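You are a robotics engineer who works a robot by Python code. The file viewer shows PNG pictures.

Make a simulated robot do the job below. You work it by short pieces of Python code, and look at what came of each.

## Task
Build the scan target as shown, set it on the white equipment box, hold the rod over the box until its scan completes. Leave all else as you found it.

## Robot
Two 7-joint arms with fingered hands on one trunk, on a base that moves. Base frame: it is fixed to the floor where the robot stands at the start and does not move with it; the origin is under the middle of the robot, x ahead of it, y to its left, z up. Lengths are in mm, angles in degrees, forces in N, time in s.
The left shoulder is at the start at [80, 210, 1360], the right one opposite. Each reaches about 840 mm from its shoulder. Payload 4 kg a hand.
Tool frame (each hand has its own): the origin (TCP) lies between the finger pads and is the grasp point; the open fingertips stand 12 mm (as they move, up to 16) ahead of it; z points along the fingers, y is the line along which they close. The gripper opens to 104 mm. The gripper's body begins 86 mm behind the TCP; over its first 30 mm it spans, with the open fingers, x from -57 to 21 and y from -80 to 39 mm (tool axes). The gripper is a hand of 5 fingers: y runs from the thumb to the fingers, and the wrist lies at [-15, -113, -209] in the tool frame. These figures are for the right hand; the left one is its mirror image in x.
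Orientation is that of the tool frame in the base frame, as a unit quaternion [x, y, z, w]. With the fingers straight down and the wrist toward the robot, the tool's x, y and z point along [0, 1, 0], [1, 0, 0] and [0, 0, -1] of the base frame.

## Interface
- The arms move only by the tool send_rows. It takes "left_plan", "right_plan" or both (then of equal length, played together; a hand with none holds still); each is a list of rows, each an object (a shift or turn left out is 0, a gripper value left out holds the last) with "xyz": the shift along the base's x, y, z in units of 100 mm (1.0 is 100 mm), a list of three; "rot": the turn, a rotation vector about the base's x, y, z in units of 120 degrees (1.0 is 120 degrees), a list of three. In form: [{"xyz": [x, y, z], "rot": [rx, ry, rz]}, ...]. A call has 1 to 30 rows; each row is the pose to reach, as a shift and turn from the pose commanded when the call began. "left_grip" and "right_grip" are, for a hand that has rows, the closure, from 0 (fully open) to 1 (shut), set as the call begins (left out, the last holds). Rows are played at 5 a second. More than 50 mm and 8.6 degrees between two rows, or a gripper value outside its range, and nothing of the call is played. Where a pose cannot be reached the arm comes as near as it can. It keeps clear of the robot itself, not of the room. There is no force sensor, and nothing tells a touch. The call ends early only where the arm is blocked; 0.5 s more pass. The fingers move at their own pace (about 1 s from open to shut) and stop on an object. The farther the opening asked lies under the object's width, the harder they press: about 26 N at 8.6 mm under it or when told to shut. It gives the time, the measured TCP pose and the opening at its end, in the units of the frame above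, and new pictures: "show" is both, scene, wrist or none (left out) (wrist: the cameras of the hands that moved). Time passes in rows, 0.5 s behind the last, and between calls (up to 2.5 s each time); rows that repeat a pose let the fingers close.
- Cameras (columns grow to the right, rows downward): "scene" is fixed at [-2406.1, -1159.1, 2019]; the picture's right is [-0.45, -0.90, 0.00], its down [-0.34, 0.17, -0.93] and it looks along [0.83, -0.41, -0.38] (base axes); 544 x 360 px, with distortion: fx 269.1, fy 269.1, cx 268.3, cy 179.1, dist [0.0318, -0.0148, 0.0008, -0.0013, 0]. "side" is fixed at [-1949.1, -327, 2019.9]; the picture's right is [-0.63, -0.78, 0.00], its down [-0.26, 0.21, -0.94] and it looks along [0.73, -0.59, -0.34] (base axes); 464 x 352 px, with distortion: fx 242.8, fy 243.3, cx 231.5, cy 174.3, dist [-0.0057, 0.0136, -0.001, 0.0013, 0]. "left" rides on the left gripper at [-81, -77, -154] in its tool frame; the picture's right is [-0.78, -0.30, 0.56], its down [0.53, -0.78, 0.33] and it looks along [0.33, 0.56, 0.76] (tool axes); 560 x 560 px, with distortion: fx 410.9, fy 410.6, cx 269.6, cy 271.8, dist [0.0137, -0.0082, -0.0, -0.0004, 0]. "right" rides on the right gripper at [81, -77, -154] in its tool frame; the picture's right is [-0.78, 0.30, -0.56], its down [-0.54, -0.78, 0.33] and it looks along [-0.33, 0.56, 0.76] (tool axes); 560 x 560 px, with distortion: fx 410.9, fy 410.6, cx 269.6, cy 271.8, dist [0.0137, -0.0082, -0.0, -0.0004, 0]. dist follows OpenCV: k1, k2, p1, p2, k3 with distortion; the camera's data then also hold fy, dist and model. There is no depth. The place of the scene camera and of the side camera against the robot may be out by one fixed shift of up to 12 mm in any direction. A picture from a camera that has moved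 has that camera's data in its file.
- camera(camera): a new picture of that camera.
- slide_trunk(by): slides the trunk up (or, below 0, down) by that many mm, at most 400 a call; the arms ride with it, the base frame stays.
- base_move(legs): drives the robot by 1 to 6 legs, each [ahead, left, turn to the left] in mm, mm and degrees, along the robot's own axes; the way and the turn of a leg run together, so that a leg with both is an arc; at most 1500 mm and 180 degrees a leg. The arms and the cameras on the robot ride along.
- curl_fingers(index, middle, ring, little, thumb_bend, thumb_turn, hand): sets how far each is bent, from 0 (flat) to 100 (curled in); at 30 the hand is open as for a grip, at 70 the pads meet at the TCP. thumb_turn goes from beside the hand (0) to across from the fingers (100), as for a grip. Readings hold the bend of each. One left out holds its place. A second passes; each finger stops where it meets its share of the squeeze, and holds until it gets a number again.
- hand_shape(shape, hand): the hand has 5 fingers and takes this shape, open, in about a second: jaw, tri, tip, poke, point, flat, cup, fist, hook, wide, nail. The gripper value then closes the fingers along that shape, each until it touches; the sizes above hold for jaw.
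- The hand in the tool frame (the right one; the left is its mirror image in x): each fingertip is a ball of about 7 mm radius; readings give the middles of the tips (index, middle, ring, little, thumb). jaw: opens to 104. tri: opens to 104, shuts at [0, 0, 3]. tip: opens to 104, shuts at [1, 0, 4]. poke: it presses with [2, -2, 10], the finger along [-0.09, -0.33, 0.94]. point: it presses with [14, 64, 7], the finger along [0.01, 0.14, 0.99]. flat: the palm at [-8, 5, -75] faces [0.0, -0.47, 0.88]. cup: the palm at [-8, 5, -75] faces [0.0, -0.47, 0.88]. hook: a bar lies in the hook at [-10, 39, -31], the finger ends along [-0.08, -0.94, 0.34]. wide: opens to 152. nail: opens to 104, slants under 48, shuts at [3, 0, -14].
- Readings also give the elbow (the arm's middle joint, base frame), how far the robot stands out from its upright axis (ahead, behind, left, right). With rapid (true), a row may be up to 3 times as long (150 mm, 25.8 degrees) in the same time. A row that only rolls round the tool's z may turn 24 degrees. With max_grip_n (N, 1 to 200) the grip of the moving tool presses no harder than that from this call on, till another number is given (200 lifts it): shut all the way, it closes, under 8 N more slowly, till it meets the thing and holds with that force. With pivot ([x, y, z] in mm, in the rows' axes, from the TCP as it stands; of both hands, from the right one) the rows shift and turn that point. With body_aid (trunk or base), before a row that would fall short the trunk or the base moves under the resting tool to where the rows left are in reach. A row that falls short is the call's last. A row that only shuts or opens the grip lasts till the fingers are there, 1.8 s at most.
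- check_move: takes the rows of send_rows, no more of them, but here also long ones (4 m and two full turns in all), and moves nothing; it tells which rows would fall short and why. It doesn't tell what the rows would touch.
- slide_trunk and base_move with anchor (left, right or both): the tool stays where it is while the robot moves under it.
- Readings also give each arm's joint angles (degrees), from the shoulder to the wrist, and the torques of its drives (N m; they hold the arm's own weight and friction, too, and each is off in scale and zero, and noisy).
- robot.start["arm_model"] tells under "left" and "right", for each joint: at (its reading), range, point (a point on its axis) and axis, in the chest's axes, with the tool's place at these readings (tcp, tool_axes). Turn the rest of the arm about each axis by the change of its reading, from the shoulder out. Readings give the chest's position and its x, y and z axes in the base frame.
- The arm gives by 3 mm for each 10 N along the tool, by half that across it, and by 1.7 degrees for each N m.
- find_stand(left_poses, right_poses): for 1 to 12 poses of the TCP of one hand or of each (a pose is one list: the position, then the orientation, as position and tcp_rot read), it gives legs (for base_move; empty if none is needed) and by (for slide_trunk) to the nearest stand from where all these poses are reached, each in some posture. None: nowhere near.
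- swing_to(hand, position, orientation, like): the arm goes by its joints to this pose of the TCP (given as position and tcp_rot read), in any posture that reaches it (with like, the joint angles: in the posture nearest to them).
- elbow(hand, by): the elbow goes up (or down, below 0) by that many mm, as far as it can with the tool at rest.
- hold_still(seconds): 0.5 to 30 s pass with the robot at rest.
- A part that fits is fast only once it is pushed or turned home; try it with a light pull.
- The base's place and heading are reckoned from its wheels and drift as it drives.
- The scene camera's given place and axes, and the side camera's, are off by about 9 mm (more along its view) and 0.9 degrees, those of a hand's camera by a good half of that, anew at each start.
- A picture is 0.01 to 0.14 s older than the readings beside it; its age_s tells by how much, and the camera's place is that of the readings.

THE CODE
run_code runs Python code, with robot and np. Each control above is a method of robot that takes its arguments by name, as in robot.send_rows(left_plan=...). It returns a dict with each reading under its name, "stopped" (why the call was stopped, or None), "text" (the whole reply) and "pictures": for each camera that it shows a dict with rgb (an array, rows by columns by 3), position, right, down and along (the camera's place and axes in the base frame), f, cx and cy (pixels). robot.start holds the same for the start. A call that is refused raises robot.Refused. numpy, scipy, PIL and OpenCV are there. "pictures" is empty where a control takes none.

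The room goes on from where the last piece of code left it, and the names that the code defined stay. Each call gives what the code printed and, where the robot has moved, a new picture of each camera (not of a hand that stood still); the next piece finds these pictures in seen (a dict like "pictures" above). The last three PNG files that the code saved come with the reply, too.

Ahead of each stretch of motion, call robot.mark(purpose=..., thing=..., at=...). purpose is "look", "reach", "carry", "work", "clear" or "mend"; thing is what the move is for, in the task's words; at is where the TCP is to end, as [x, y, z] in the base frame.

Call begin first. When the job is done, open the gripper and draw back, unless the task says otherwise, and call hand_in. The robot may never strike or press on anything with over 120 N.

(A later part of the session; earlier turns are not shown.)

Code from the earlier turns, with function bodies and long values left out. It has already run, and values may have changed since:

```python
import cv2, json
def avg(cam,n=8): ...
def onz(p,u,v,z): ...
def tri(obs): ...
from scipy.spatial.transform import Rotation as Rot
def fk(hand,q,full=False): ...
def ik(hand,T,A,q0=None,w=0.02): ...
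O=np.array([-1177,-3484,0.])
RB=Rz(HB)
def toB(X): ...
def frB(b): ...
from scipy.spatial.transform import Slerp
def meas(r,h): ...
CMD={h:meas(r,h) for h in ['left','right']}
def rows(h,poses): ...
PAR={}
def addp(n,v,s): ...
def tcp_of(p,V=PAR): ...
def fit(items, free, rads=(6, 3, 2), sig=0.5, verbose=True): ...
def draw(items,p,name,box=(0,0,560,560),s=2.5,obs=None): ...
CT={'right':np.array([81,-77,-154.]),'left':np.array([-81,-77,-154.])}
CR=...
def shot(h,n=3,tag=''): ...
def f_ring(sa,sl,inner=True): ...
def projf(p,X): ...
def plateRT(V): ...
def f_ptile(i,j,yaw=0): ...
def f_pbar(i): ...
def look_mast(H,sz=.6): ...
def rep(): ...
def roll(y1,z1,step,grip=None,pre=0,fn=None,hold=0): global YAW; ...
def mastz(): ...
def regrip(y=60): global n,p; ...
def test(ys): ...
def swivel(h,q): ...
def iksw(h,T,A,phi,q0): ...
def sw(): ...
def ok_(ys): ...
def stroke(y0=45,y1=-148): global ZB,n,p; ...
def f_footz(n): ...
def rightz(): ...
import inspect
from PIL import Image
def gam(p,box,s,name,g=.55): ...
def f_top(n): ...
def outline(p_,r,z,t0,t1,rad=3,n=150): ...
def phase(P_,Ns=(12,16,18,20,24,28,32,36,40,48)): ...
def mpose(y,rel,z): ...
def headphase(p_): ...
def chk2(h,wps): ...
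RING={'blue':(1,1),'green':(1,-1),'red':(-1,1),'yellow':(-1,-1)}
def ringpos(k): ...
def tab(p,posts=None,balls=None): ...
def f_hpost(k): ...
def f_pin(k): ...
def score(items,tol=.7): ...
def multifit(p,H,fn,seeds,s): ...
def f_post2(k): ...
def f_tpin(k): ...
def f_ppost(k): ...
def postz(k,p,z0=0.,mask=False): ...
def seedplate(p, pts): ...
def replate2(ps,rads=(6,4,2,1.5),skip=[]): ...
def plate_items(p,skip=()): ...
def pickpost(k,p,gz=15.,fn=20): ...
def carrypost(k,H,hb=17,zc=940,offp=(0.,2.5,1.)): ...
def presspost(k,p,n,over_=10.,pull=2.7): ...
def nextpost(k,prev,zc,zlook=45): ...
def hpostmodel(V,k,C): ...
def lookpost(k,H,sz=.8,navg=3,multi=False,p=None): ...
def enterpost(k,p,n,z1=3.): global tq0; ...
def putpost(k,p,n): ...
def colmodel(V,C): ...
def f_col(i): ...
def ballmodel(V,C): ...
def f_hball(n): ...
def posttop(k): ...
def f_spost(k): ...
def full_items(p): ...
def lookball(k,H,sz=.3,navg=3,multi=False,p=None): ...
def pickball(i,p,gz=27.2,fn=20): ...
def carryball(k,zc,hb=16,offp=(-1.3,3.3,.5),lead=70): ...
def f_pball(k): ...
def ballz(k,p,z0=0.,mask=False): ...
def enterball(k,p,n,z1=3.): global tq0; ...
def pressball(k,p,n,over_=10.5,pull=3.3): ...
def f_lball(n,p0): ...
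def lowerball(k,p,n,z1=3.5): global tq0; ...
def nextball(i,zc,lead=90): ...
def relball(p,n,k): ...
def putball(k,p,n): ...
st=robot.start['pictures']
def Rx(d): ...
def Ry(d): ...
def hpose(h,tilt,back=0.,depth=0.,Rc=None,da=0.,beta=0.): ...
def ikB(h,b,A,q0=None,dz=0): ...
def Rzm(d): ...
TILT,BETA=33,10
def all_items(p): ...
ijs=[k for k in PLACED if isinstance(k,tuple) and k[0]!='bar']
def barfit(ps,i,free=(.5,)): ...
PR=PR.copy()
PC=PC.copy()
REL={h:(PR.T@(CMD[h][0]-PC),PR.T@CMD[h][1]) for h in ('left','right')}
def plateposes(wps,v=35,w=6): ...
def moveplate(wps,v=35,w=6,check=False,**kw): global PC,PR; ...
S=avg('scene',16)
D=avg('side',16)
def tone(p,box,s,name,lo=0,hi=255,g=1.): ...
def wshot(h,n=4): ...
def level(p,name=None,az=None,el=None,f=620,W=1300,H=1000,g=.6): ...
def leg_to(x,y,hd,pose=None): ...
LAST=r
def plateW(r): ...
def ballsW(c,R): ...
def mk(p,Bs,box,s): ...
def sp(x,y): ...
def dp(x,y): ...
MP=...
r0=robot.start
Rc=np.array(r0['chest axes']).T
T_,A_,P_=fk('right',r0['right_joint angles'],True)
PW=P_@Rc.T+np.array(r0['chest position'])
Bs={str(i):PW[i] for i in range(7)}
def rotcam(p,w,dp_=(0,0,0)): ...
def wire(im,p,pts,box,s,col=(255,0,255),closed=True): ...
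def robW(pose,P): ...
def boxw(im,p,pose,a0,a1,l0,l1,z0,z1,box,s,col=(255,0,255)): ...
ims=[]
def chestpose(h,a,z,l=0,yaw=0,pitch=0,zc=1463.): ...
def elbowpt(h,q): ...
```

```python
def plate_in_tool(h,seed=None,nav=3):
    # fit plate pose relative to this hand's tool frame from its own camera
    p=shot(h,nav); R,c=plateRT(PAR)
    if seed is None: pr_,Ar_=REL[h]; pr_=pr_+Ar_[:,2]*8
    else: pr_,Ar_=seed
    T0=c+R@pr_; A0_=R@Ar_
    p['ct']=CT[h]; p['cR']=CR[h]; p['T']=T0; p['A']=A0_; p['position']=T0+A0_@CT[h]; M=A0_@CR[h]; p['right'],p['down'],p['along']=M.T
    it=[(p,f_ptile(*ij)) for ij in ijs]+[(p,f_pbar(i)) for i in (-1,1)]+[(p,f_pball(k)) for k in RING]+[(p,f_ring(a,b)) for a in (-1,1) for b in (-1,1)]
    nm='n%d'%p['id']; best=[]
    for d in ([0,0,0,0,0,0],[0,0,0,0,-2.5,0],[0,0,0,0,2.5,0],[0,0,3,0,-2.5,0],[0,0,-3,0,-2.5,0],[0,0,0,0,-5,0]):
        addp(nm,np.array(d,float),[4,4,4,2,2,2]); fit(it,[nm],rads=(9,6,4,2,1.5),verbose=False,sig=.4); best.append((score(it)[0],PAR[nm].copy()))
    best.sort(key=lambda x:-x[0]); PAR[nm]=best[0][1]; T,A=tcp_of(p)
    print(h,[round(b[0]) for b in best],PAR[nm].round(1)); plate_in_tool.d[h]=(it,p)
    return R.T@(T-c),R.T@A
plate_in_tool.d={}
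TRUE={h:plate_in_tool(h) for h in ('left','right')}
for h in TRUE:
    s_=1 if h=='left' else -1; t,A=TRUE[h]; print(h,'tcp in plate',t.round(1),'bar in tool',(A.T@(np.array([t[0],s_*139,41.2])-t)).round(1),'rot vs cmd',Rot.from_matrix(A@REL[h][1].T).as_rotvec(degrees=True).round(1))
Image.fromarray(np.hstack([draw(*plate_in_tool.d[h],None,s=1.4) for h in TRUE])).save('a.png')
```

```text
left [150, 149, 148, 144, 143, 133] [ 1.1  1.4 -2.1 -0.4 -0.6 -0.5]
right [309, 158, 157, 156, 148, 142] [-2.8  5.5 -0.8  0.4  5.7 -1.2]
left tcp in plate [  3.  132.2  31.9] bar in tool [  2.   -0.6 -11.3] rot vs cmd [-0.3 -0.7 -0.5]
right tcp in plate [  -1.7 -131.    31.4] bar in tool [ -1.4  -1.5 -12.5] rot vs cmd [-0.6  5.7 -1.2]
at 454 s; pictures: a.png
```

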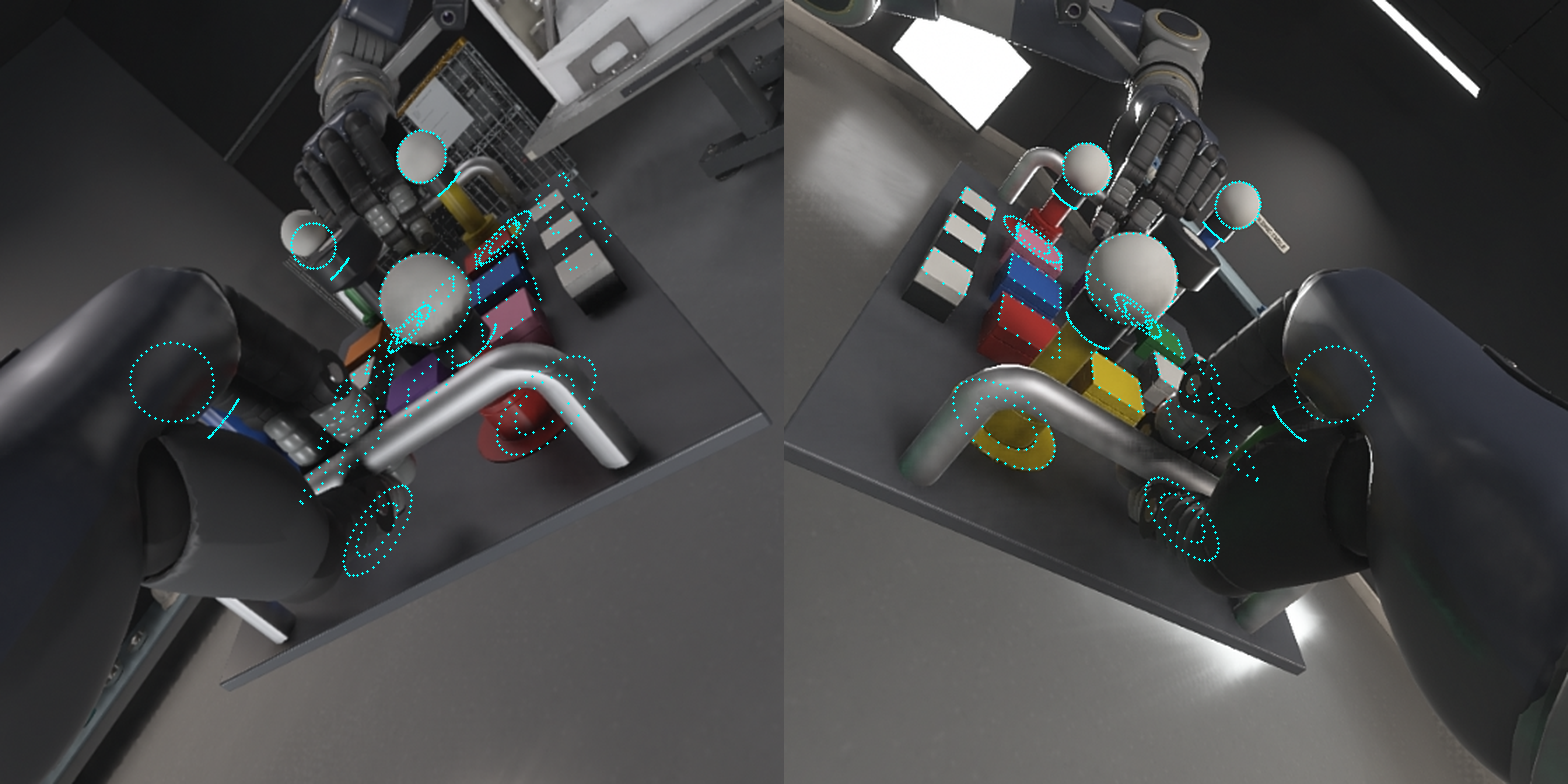

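```python
Mx=np.diag([1,-1,1.]); Mt=np.diag([-1,1,1.])
TRUE['left']=plate_in_tool('left',(Mx@TRUE['right'][0],Mx@TRUE['right'][1]@Mt))
for h in TRUE:
    s_=1 if h=='left' else -1; t,A=TRUE[h]; print(h,'tcp in plate',t.round(1),'bar in tool',(A.T@(np.array([t[0],s_*139,41.2])-t)).round(1),'rot vs cmd',Rot.from_matrix(A@REL[h][1].T).as_rotvec(degrees=True).round(1))
print(REL['left'][0],REL['right'][0])
def relfor(h,tau,REL_=None):
    # commanded hand pose in the (commanded) plate frame after rolling about the bar to tilt tau
    s_=1 if h=='left' else -1; t,A=(REL_ or REL)[h]; piv=t+A[:,2]*-7.; ax=Ry(-5.7)@[1,0,0]; Rr=Rot.from_rotvec(ax*np.radians(-s_*(tau-TILT))).as_matrix()
    return piv+Rr@(t-piv),Rr@A
def armcaps(h,q):
    T,A,P=fk(h,q,True); sx=1 if h=='right' else -1
    cam_=T+A@[81*sx,-77,-154]
    return [(P[1],P[3],55),(P[3],P[5],50),(P[5],T+A@[-15*sx,-25,-105],45),(cam_,cam_,32),(T+A@[0,-50,-60],T+A@[0,-8,0],12),(T+A@[0,-52,-65],T+A@[0,-52,-65],20)]
def boxdist(X,ztop):
    # machine frame: u>0, v>0, z<ztop
    d=np.c_[np.maximum(-X[:,0],0),np.maximum(-X[:,1],0),np.maximum(X[:,2]-ztop,0)]; return np.linalg.norm(d,axis=1)
def evalpose(psi,L,tau,zp,du,dv,pitch=3,ztop=1725,q0=None):
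    R=Rzm(psi); ch=np.array([du,dv,0])-R@[L,0,0]+[0,0,1463]; out=[]
    for h in ('left','right'):
        t,A=relfor(h,tau); c=np.array([L,0,zp-1463]); Rp=Ry(pitch)
        q,e,m=ik(h,c+Rp@t,Rp@A,LAST[h+'_joint angles'] if q0 is None else q0[h]); cl=[]
        for a,b,r_ in armcaps(h,q):
            X=np.linspace(a,b,12)@R.T+ch; cl.append(round(boxdist(X,ztop).min()-r_))
        out.append((h[0],q.round().astype(int).tolist(),round(e),round(m),cl))
    X=np.array([[150,l,0] for l in np.linspace(-280,280,15)])@R.T+ch
    return out,round(boxdist(X,ztop).min())
for psi,L in ((20,450),(30,470),(45,490),(45,510)):
    s_,c_=np.sin(np.radians(psi)),np.cos(np.radians(psi)); du=105*c_+150*s_+20; dv=105*s_+150*c_+20
    for tau in (45,55):
        for zp in (1734,1775): print(psi,L,tau,zp,*evalpose(psi,L,tau,zp,du,dv))
```

```text
left [262, 261, 261, 261, 179, 100] [ 1.5  2.1 -4.7 -0.8  0.7 -2.1]
left tcp in plate [ -0.6 133.3  26.7] bar in tool [  1.    3.1 -15.2] rot vs cmd [-0.2  6.3 -1. ]
right tcp in plate [  -1.7 -131.    31.4] bar in tool [ -1.4  -1.5 -12.5] rot vs cmd [-0.6  5.7 -1.2]
[  0.81 134.94  40.62] [   0.58 -140.27   38.87]
20 450 45 1734 [('l', [28, 114, -11, 42, 114, -99, -31], 0, 10, [12, -39, 63, 69, 33, 39]), ('r', [38, 117, -31, 41, -41, 93, 143], 0, 7, [102, 128, 63, 116, 31, 39])] 73
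20 450 45 1775 [('l', [23, 124, -1, 26, 101, -105, -34], 0, 0, [8, -28, 104, 109, 74, 80]), ('r', [26, 124, -9, 25, -69, 103, 145], 0, 0, [84, 106, 103, 146, 72, 80])] 73
20 450 55 1734 [('l', [27, 105, -7, 51, 115, -92, -27], 0, 19, [0, -50, 34, 43, 33, 26]), ('r', [43, 110, -34, 51, -32, 81, 143], 0, 14, [106, 125, 49, 105, 31, 26])] 73
20 450 55 1775 [('l', [25, 114, -4, 39, 112, -94, -29], 0, 10, [2, -44, 75, 83, 74, 67]), ('r', [37, 117, -28, 39, -40, 87, 145], 0, 7, [101, 130, 89, 130, 72, 66])] 73
30 470 45 1734 [('l', [26, 116, -11, 35, 112, -100, -35], 0, 8, [52, -3, 63, 75, 33, 39]), ('r', [34, 118, -31, 35, -45, 95, 141], 0, 6, [125, 102, 61, 108, 31, 38])] 58
30 470 45 1775 [('l', [22, 124, 0, 23, 98, -104, -37], 7, 0, [44, 8, 98, 108, 69, 74]), ('r', [23, 124, 0, 22, -81, 105, 142], 7, 0, [87, 84, 96, 134, 67, 73])] 58
30 470 55 1734 [('l', [26, 107, -7, 46, 113, -93, -31], 0, 17, [42, -18, 34, 53, 33, 26]), ('r', [39, 111, -33, 45, -35, 84, 141], 0, 13, [127, 97, 45, 95, 31, 24])] 58
30 470 55 1775 [('l', [24, 116, -4, 33, 110, -95, -34], 0, 8, [42, -4, 75, 90, 74, 67]), ('r', [33, 118, -26, 32, -44, 90, 142], 0, 6, [124, 104, 86, 121, 72, 65])] 58
45 490 45 1734 [('l', [23, 118, -10, 27, 108, -102, -40], 0, 6, [90, 46, 63, 90, 33, 39]), ('r', [30, 120, -30, 27, -49, 98, 137], 0, 4, [126, 60, 61, 91, 31, 38])] 57
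45 490 45 1775 [('l', [21, 124, 0, 20, 97, -103, -40], 15, 0, [80, 53, 91, 115, 63, 68]), ('r', [22, 124, 0, 19, -82, 104, 139], 15, 0, [83, 56, 90, 116, 62, 67])] 57
45 490 55 1734 [('l', [24, 109, -6, 39, 111, -94, -35], 0, 15, [85, 36, 42, 73, 33, 26]), ('r', [35, 112, -32, 39, -39, 87, 138], 0, 12, [146, 50, 40, 74, 31, 24])] 57
45 490 55 1775 [('l', [22, 119, -2, 24, 106, -97, -39], 0, 5, [81, 46, 82, 104, 74, 67]), ('r', [29, 120, -25, 24, -48, 93, 138], 0, 4, [118, 62, 81, 105, 72, 65])] 57
45 510 45 1734 [('l', [21, 122, -7, 16, 102, -104, -46], 0, 2, [94, 50, 63, 90, 33, 39]), ('r', [25, 123, -29, 16, -54, 101, 132], 0, 1, [121, 61, 61, 91, 31, 38])] 77
45 510 45 1775 [('l', [20, 124, 0, 17, 96, -102, -43], 23, 0, [91, 59, 85, 110, 58, 62]), ('r', [21, 124, 0, 16, -84, 103, 136], 23, 0, [94, 62, 84, 111, 57, 61])] 77
45 510 55 1734 [('l', [22, 111, -5, 31, 109, -96, -40], 0, 13, [91, 38, 42, 73, 33, 26]), ('r', [31, 114, -31, 31, -42, 90, 135], 0, 10, [141, 50, 40, 74, 31, 24])] 77
45 510 55 1775 [('l', [20, 124, 1, 12, 100, -99, -46], 0, 0, [91, 53, 82, 104, 74, 67]), ('r', [22, 124, -7, 11, -70, 99, 133], 0, 0, [100, 58, 81, 105, 72, 65])] 77
at 454 s; pictures: none, as the robot has not moved
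```

```python
robot.mark(purpose='carry',thing='scan target',at=[-20.,-1260.,1050.])
r=robot.base_move(legs=[leg_to(-440,-1390,35)]); LAST=r; print(r['robot x, y, heading'],r['stopped'],r['left_fingertips'],r['right_fingertips'])
wl1=wshot('left',6); wr1=wshot('right',6); S3=avg('scene',10); D3=avg('side',10); R3=r
level(wl1,'a.png'); level(wr1,'b.png');
```

```text
[-453.5, -1378.1, 34.9] None [[-8.3, 5.0, 4.8], [10.2, 0.5, 0.7], [24.8, -4.3, -66.5], [37.4, -4.8, -70.1], [-1.8, -1.6, 0.9]] [[7.1, 1.0, 3.8], [-8.9, -3.1, 2.3], [-25.0, -3.8, -65.4], [-36.8, -5.8, -71.0], [-0.5, -6.6, 1.9]]
at 458 s; pictures: scene, right, left, side, a.png, b.png
```

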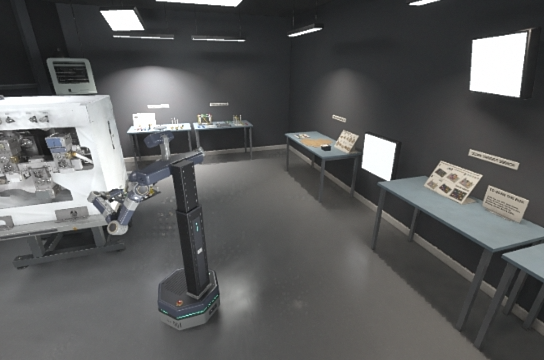

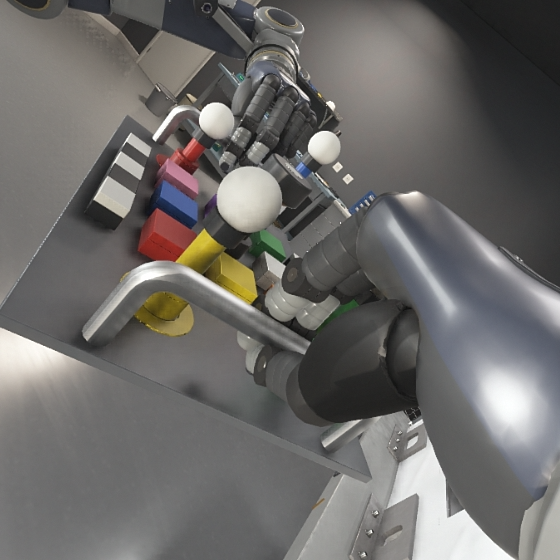

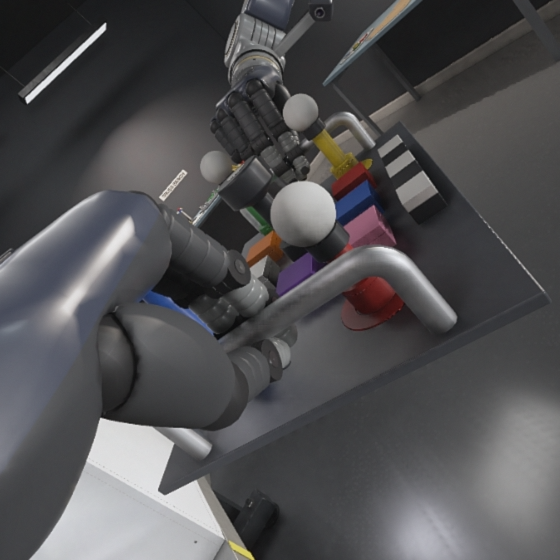

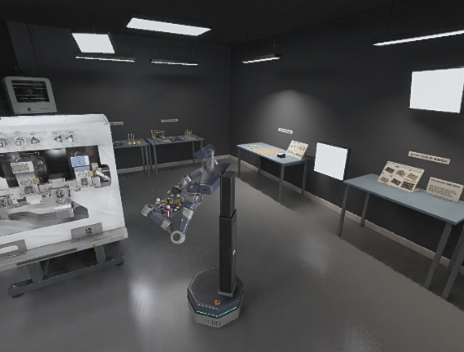

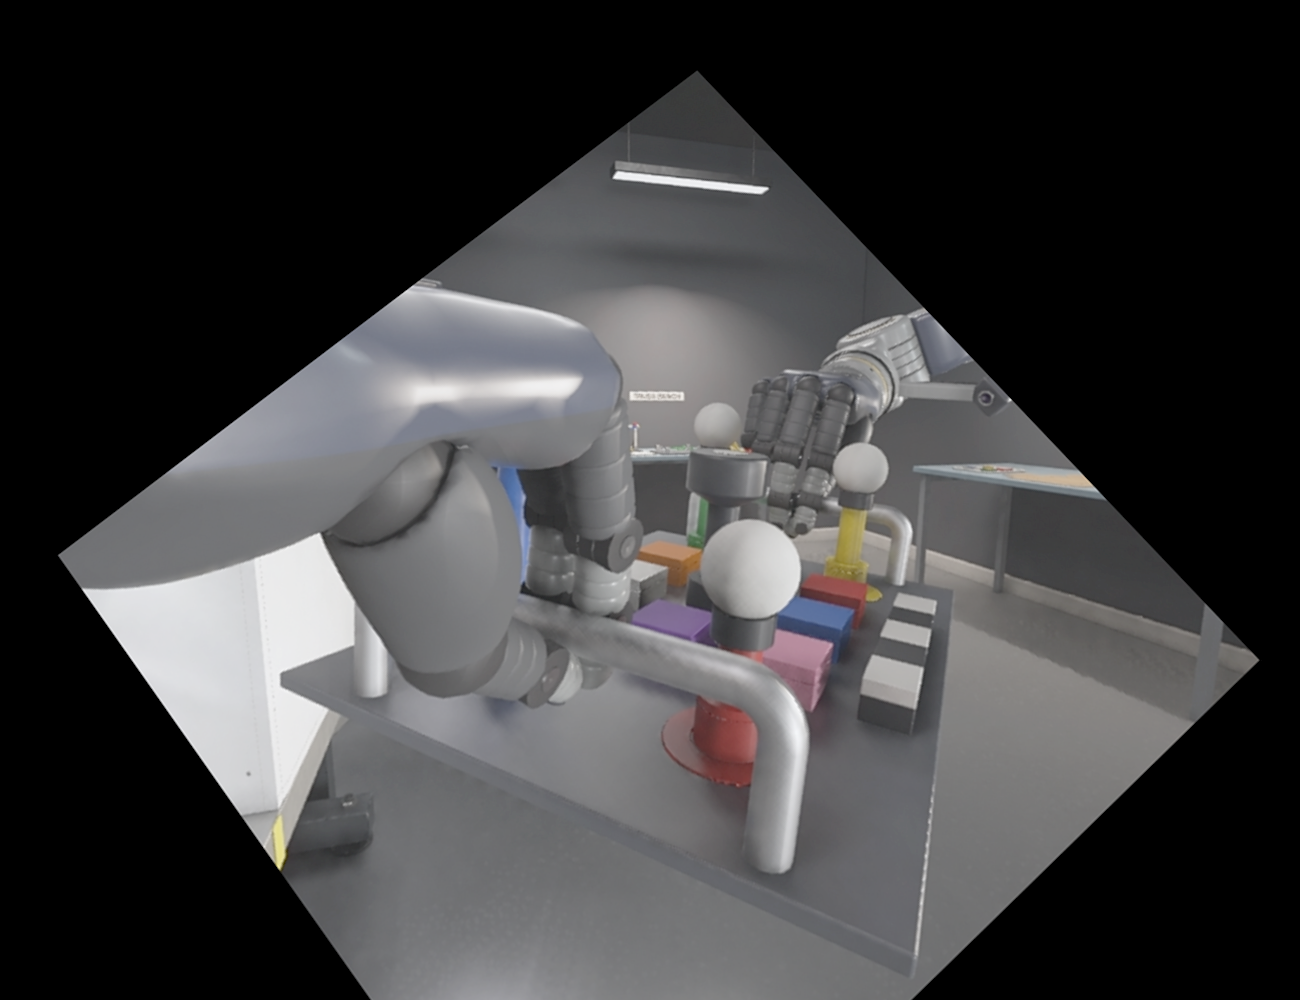

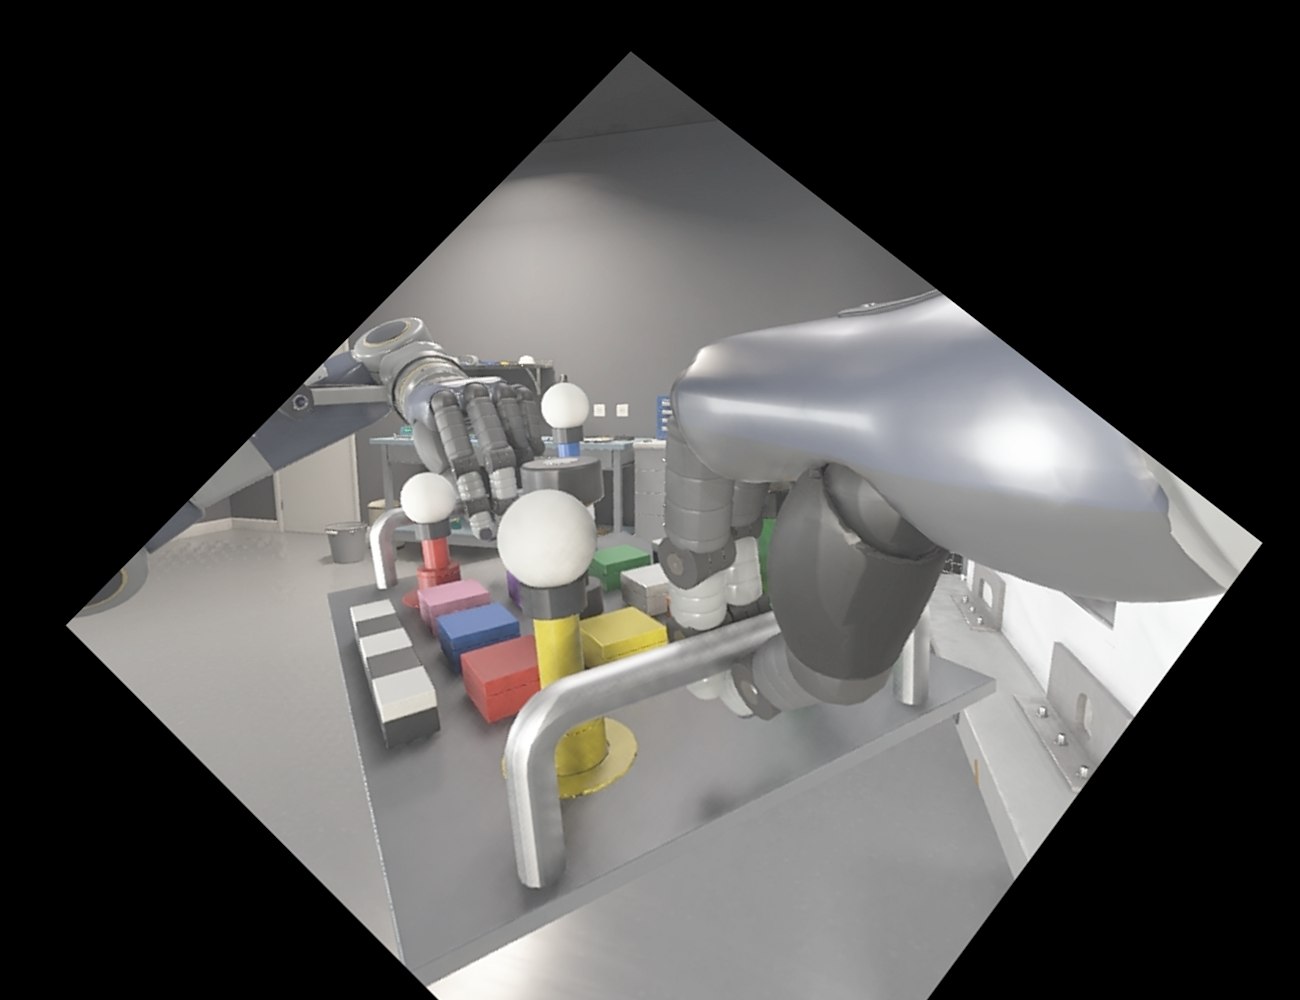

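```python
qa=level(wl1); qb=level(wr1)
def toR(X,pose=None): x,y,h=pose or LAST['robot x, y, heading']; return (np.array(X,float)-[x,y,0])@Rzm(h)
for z in (650,690): print(z,'corner',toR(onz(qa,276,812,z)).round(),'side far',toR(onz(qa,330,712,z)).round(),'shelf edge',toR(onz(qb,970,715,z)).round(),toR(onz(qb,1028,860,z)).round(),'face',toR(onz(qb,1000,625,z)).round(),toR(onz(qb,1040,690,z)).round())
robot.mark(purpose='carry',thing='scan target',at=[-30.,-1250.,1265.])
r=robot.slide_trunk(by=LAST['trunk travel left (down, up)'][1]); LAST=r; print(r['chest position'],r['trunk travel left (down, up)'],r['left_position'],r['stopped'])
wl2=wshot('left',6); wr2=wshot('right',6)
a=tone(wl1,(60,400,300,560),4,None,g=1.3); b=tone(wl2,(60,400,300,560),4,None,g=1.3); Image.fromarray(np.vstack([a,b])).save('a.png')
a=tone(wr1,(260,400,500,560),4,None,g=1.3); b=tone(wr2,(260,400,500,560),4,None,g=1.3); Image.fromarray(np.vstack([a,b])).save('b.png')
```

```text
650 corner [1010. -118.  650.] side far [1175. -304.  650.] shelf edge [1183.  254.  650.] [946.  33. 650.] face [1612.  467.  650.] [1365.  248.  650.]
690 corner [951. -85. 690.] side far [1101. -255.  690.] shelf edge [1109.  209.  690.] [892.   6. 690.] face [1502.  404.  690.] [1276.  204.  690.]
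[-446.7, -1382.0, 1462.6] [-840.0, 0.0] [-181.8, -1035.3, 1262.2] None
at 461 s; pictures: scene, right, left, side, a.png, b.png
```

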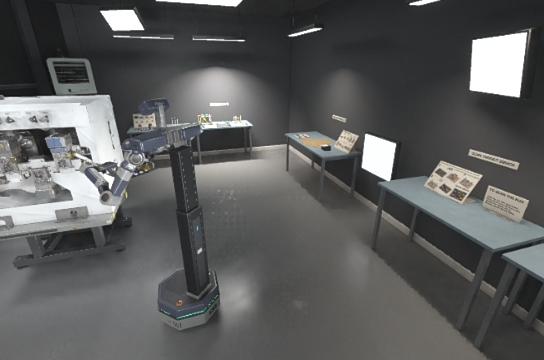

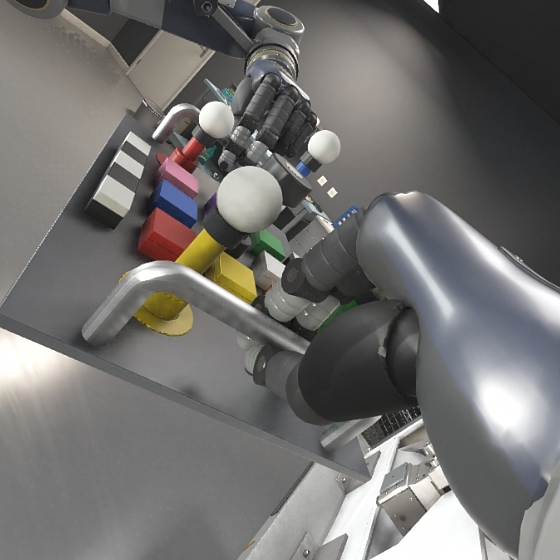

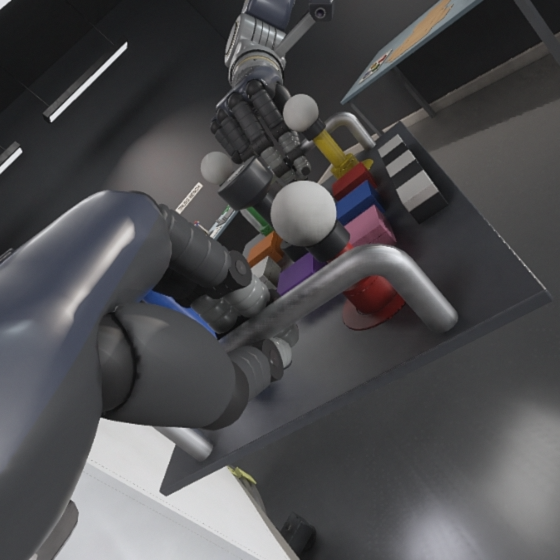

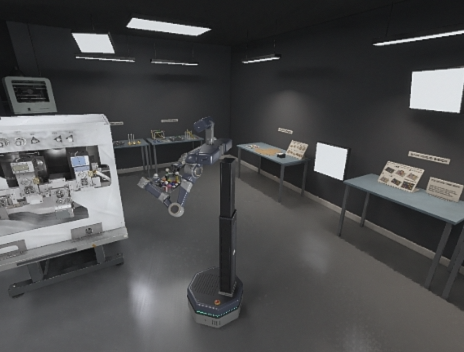

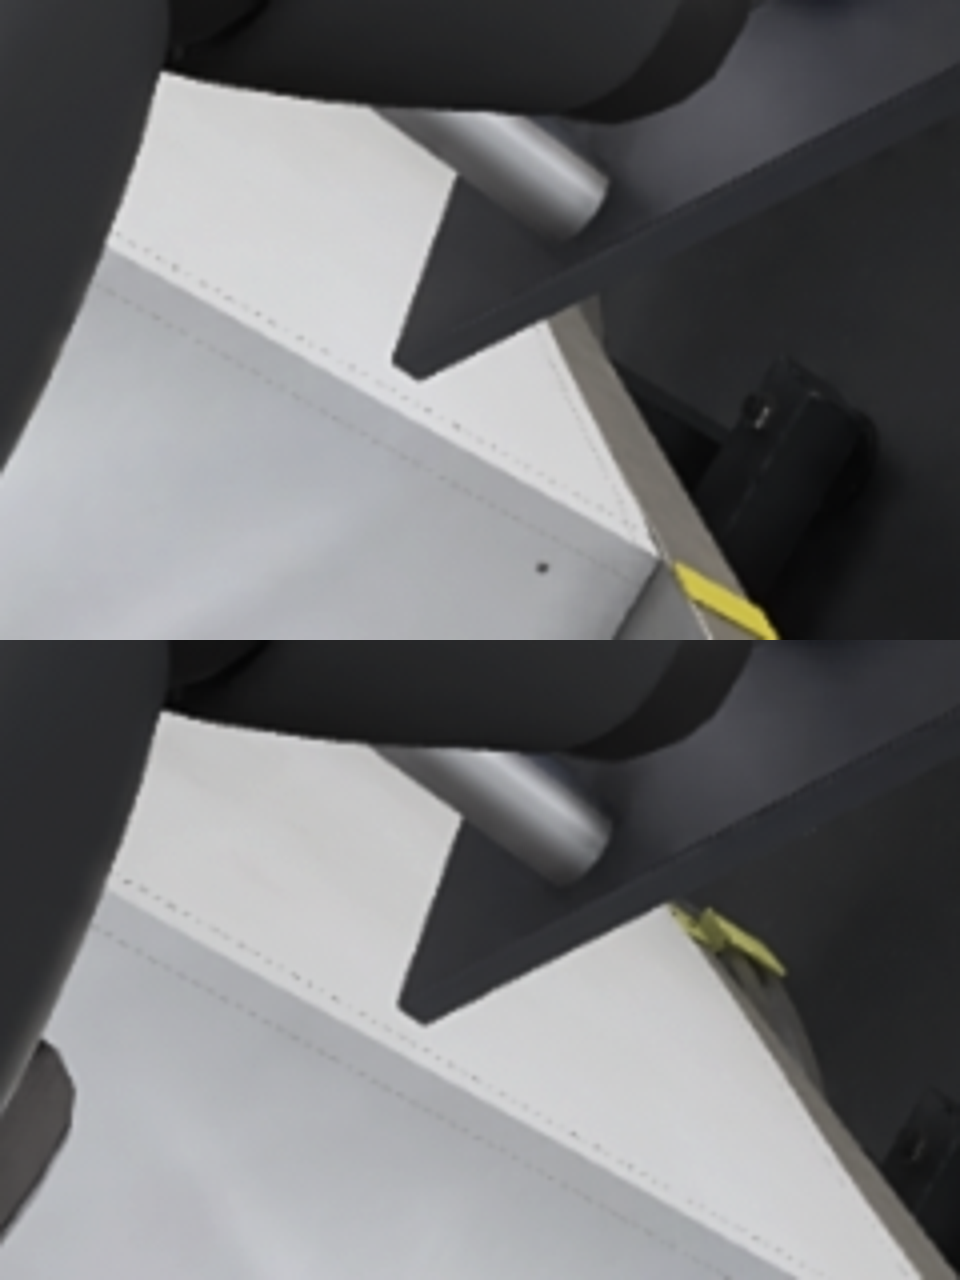

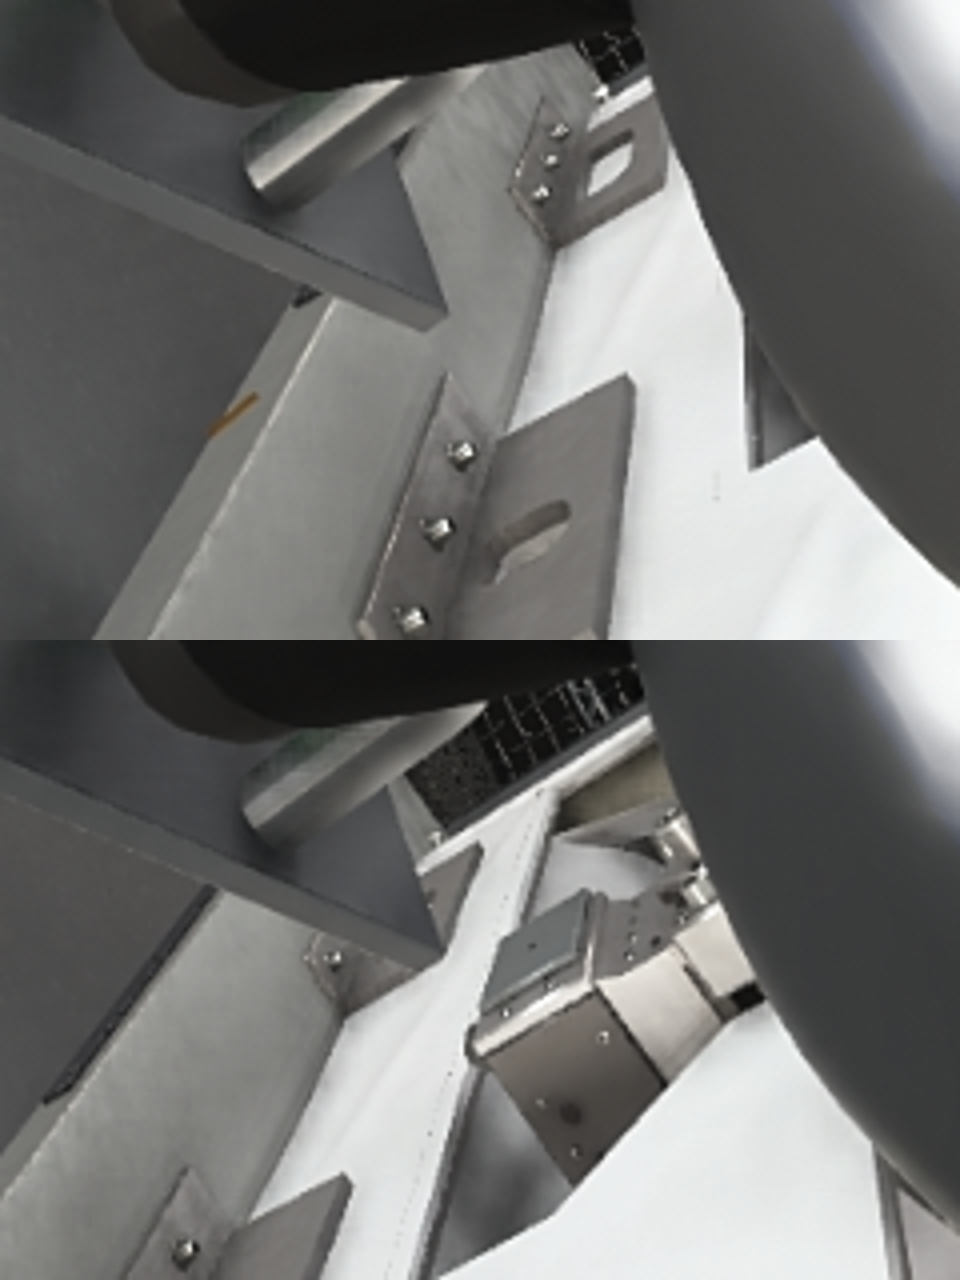

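```python
def zp_(x,y,x0=260,y0=400,s=4): return ((x+.5)/s-.5+x0,(y+.5)/s-.5+y0)
for nm,a,b in (('br top',(628,375),(345,535)),('br base',(445,373),(188,527)),('bolt',(461,452),(185,611)),('br2 low',(556,247),(344,377)),('br1 low',(499,437),(245,584)),('strip end',(297,305),(48,462))):
    X,e=tri([(wr1,*zp_(*a)),(wr2,*zp_(*b))]); print(nm,toR(X).round(),e)
X,e=tri([(wl1,*zp_(762,413,60)),(wl2,*zp_(917,507,60))]); print('foot bolt',toR(X).round(),e)
# switch the working frame: B := robot frame here
def setframe(r):
    global O,RB
    x,y,h=r['robot x, y, heading']; O=np.array([x,y,0.]); RB=Rzm(h)
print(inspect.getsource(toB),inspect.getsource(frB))
```

```text
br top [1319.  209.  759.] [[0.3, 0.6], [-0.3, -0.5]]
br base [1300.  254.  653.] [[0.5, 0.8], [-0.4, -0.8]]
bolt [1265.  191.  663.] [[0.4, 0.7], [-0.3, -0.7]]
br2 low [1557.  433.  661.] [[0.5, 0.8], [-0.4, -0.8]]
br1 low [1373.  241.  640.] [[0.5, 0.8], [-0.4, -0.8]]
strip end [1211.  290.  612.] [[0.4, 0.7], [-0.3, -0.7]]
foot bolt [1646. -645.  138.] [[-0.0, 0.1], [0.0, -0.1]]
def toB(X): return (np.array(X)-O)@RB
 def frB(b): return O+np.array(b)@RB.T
at 461 s; pictures: none, as the robot has not moved
```

```python
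O_b,RB_b=O.copy(),RB.copy()
pose0=(-1169.8,-3006.8,-100.6)
def conv(pos,A): return toR(frB(pos),pose0)+[0,0,215.], Rzm(pose0[2]).T@RB@A
for h in ('left','right'): CMD[h]=conv(*CMD[h])
PC,PR=conv(PC,PR); setframe(LAST)
for h in ('left','right'):
    m_,a_=meas(LAST,h); print(h,CMD[h][0].round(1),(m_-CMD[h][0]).round(1),Rot.from_matrix(a_@CMD[h][1].T).as_rotvec(degrees=True).round(2))
print(PC,Rot.from_matrix(PR).as_rotvec(degrees=True),toB(LAST['chest position']))
REL0={h:REL[h] for h in REL}; TAU=TILT
def raisepath(c1,R1,tau1,n):
    wv=np.ones(n); wv[0]=wv[-1]=.45; wv[1]=wv[-2]=.85; us=np.cumsum(wv)/wv.sum(); sl=Slerp([0,1],Rot.from_matrix([PR,R1])); out={'left':[],'right':[]}
    for u in us:
        c=PC+(np.array(c1)-PC)*u; R=sl([u]).as_matrix()[0]
        for h in out: t,A=relfor(h,TAU+(tau1-TAU)*u,REL0); out[h].append((c+R@t,R@A))
    return out
c1=np.array([470.,0,1762]); R1=Ry(4.)
pl_=raisepath(c1,R1,55,16)
t=robot.check_move(left_plan=rows('left',pl_['left']),right_plan=rows('right',pl_['right']))['text']; print(t)
```

```text
left [ 423.2  138.3 1265.6] [ -4.2 -12.6  -3.4] [ 0.39  0.67 -0.59]
right [ 422.9 -136.9 1263.9] [-1.  -2.  -1.8] [-0.03  0.33 -0.65]
[ 422.35    3.37 1225.  ] [0. 0. 0.] [   3.35   -7.09 1462.6 ]
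left hand would fall short: row 16 (row 16: the arm would meet the robot's body; short by 9.0 mm and 0.0 degrees; another posture of the arm reaches the last pose; with body_aid the robot looks for a place from which the rows are in reach)
right hand would fall short: row 16 (row 16: the arm would meet the robot's body; short by 17.0 mm and 1.0 degrees; another posture of the arm reaches the last pose; with body_aid the robot looks for a place from which the rows are in reach)
left fingertips at the last pose, as now bent (base frame): [[-141.0, -1020.0, 1803.0], [-131.0, -1006.0, 1801.0], [-157.0, -952.0, 1838.0], [-150.0, -942.0, 1840.0], [-140.0, -1011.0, 1800.0]]
right fingertips at the last pose, as now bent (base frame): [[3.0, -1227.0, 1800.0], [19.0, -1220.0, 1800.0], [59.0, -1263.0, 1838.0], [72.0, -1262.0, 1839.0], [13.0, -1226.0, 1795.0]]
at 461 s; pictures: scene, side
```

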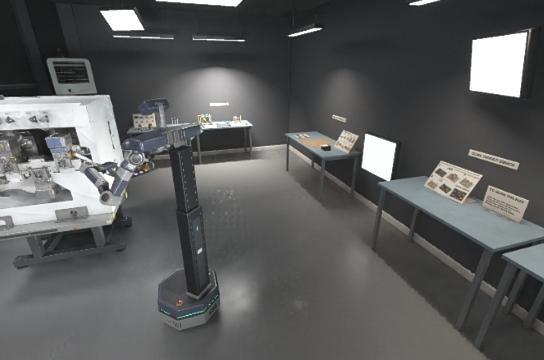

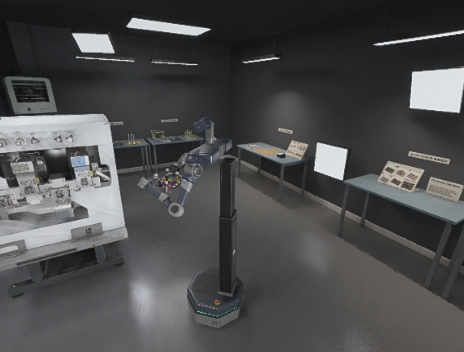

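```python
def chestframe(r):
    Rc=np.array(r['chest axes']).T; c=np.array(r['chest position']); return np.array([c[0],c[1],0.]),Rzm(np.degrees(np.arctan2(Rc[1,0]-Rc[0,1],Rc[0,0]+Rc[1,1])))
O,RB=chestframe(LAST)
e0={'left':np.array([-2.3,-1.6,-3.6]),'right':np.array([-.4,4.4,-1.7])}
ms={h:meas(LAST,h)[0]-e0[h] for h in e0}; sh=np.mean([ms[h]-CMD[h][0] for h in e0],0); sh[2]=0; print(sh,[ms[h]-CMD[h][0]-sh for h in e0])
for h in e0: CMD[h]=(CMD[h][0]+sh,CMD[h][1])
PC=PC+sh; print(PC)
def feas(c1,R1,tau,n=16):
    pl_=raisepath(c1,R1,tau,n); t=robot.check_move(left_plan=rows('left',pl_['left']),right_plan=rows('right',pl_['right']))['text'].split('\nleft fingertips')[0]; return t
for tau in (55,62,70):
    for L in (440,480):
        lo,hi=1700,1830
        for k in range(4):
            z=(lo+hi)/2
            if feas((L,0,z),Ry(3.),tau).startswith('every'): lo=z
            else: hi=z
        print(tau,L,'max z',lo)
```

```text
[-4.6  -0.42  0.  ] [array([-1.02, -2.32,  0.18]), array([ 1.02,  2.32, -0.07])]
[ 417.75    2.95 1225.  ]
55 440 max z 1748.75
55 480 max z 1740.625
62 440 max z 1781.25
62 480 max z 1773.125
70 440 max z 1813.75
70 480 max z 1805.625
at 461 s; pictures: scene, side
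```

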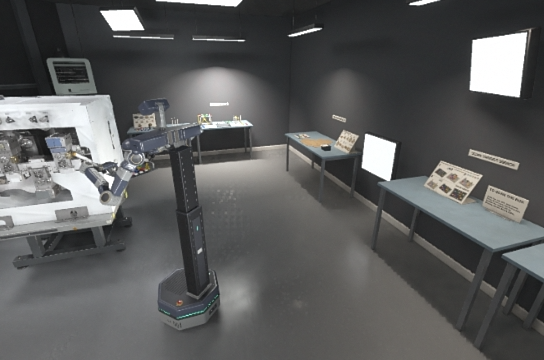

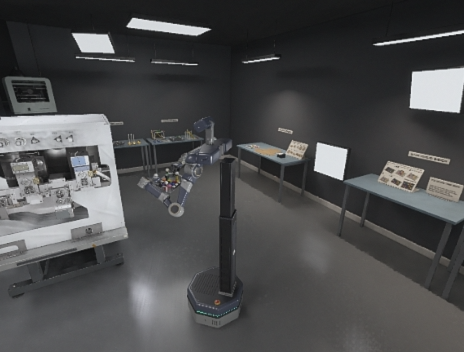

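```python
tone(S3,(0,0,544,360),3,'a.png',g=.8); tone(D3,(0,0,464,352),3,'b.png',g=.7);
```

```text
at 461 s; pictures: a.png, b.png
```

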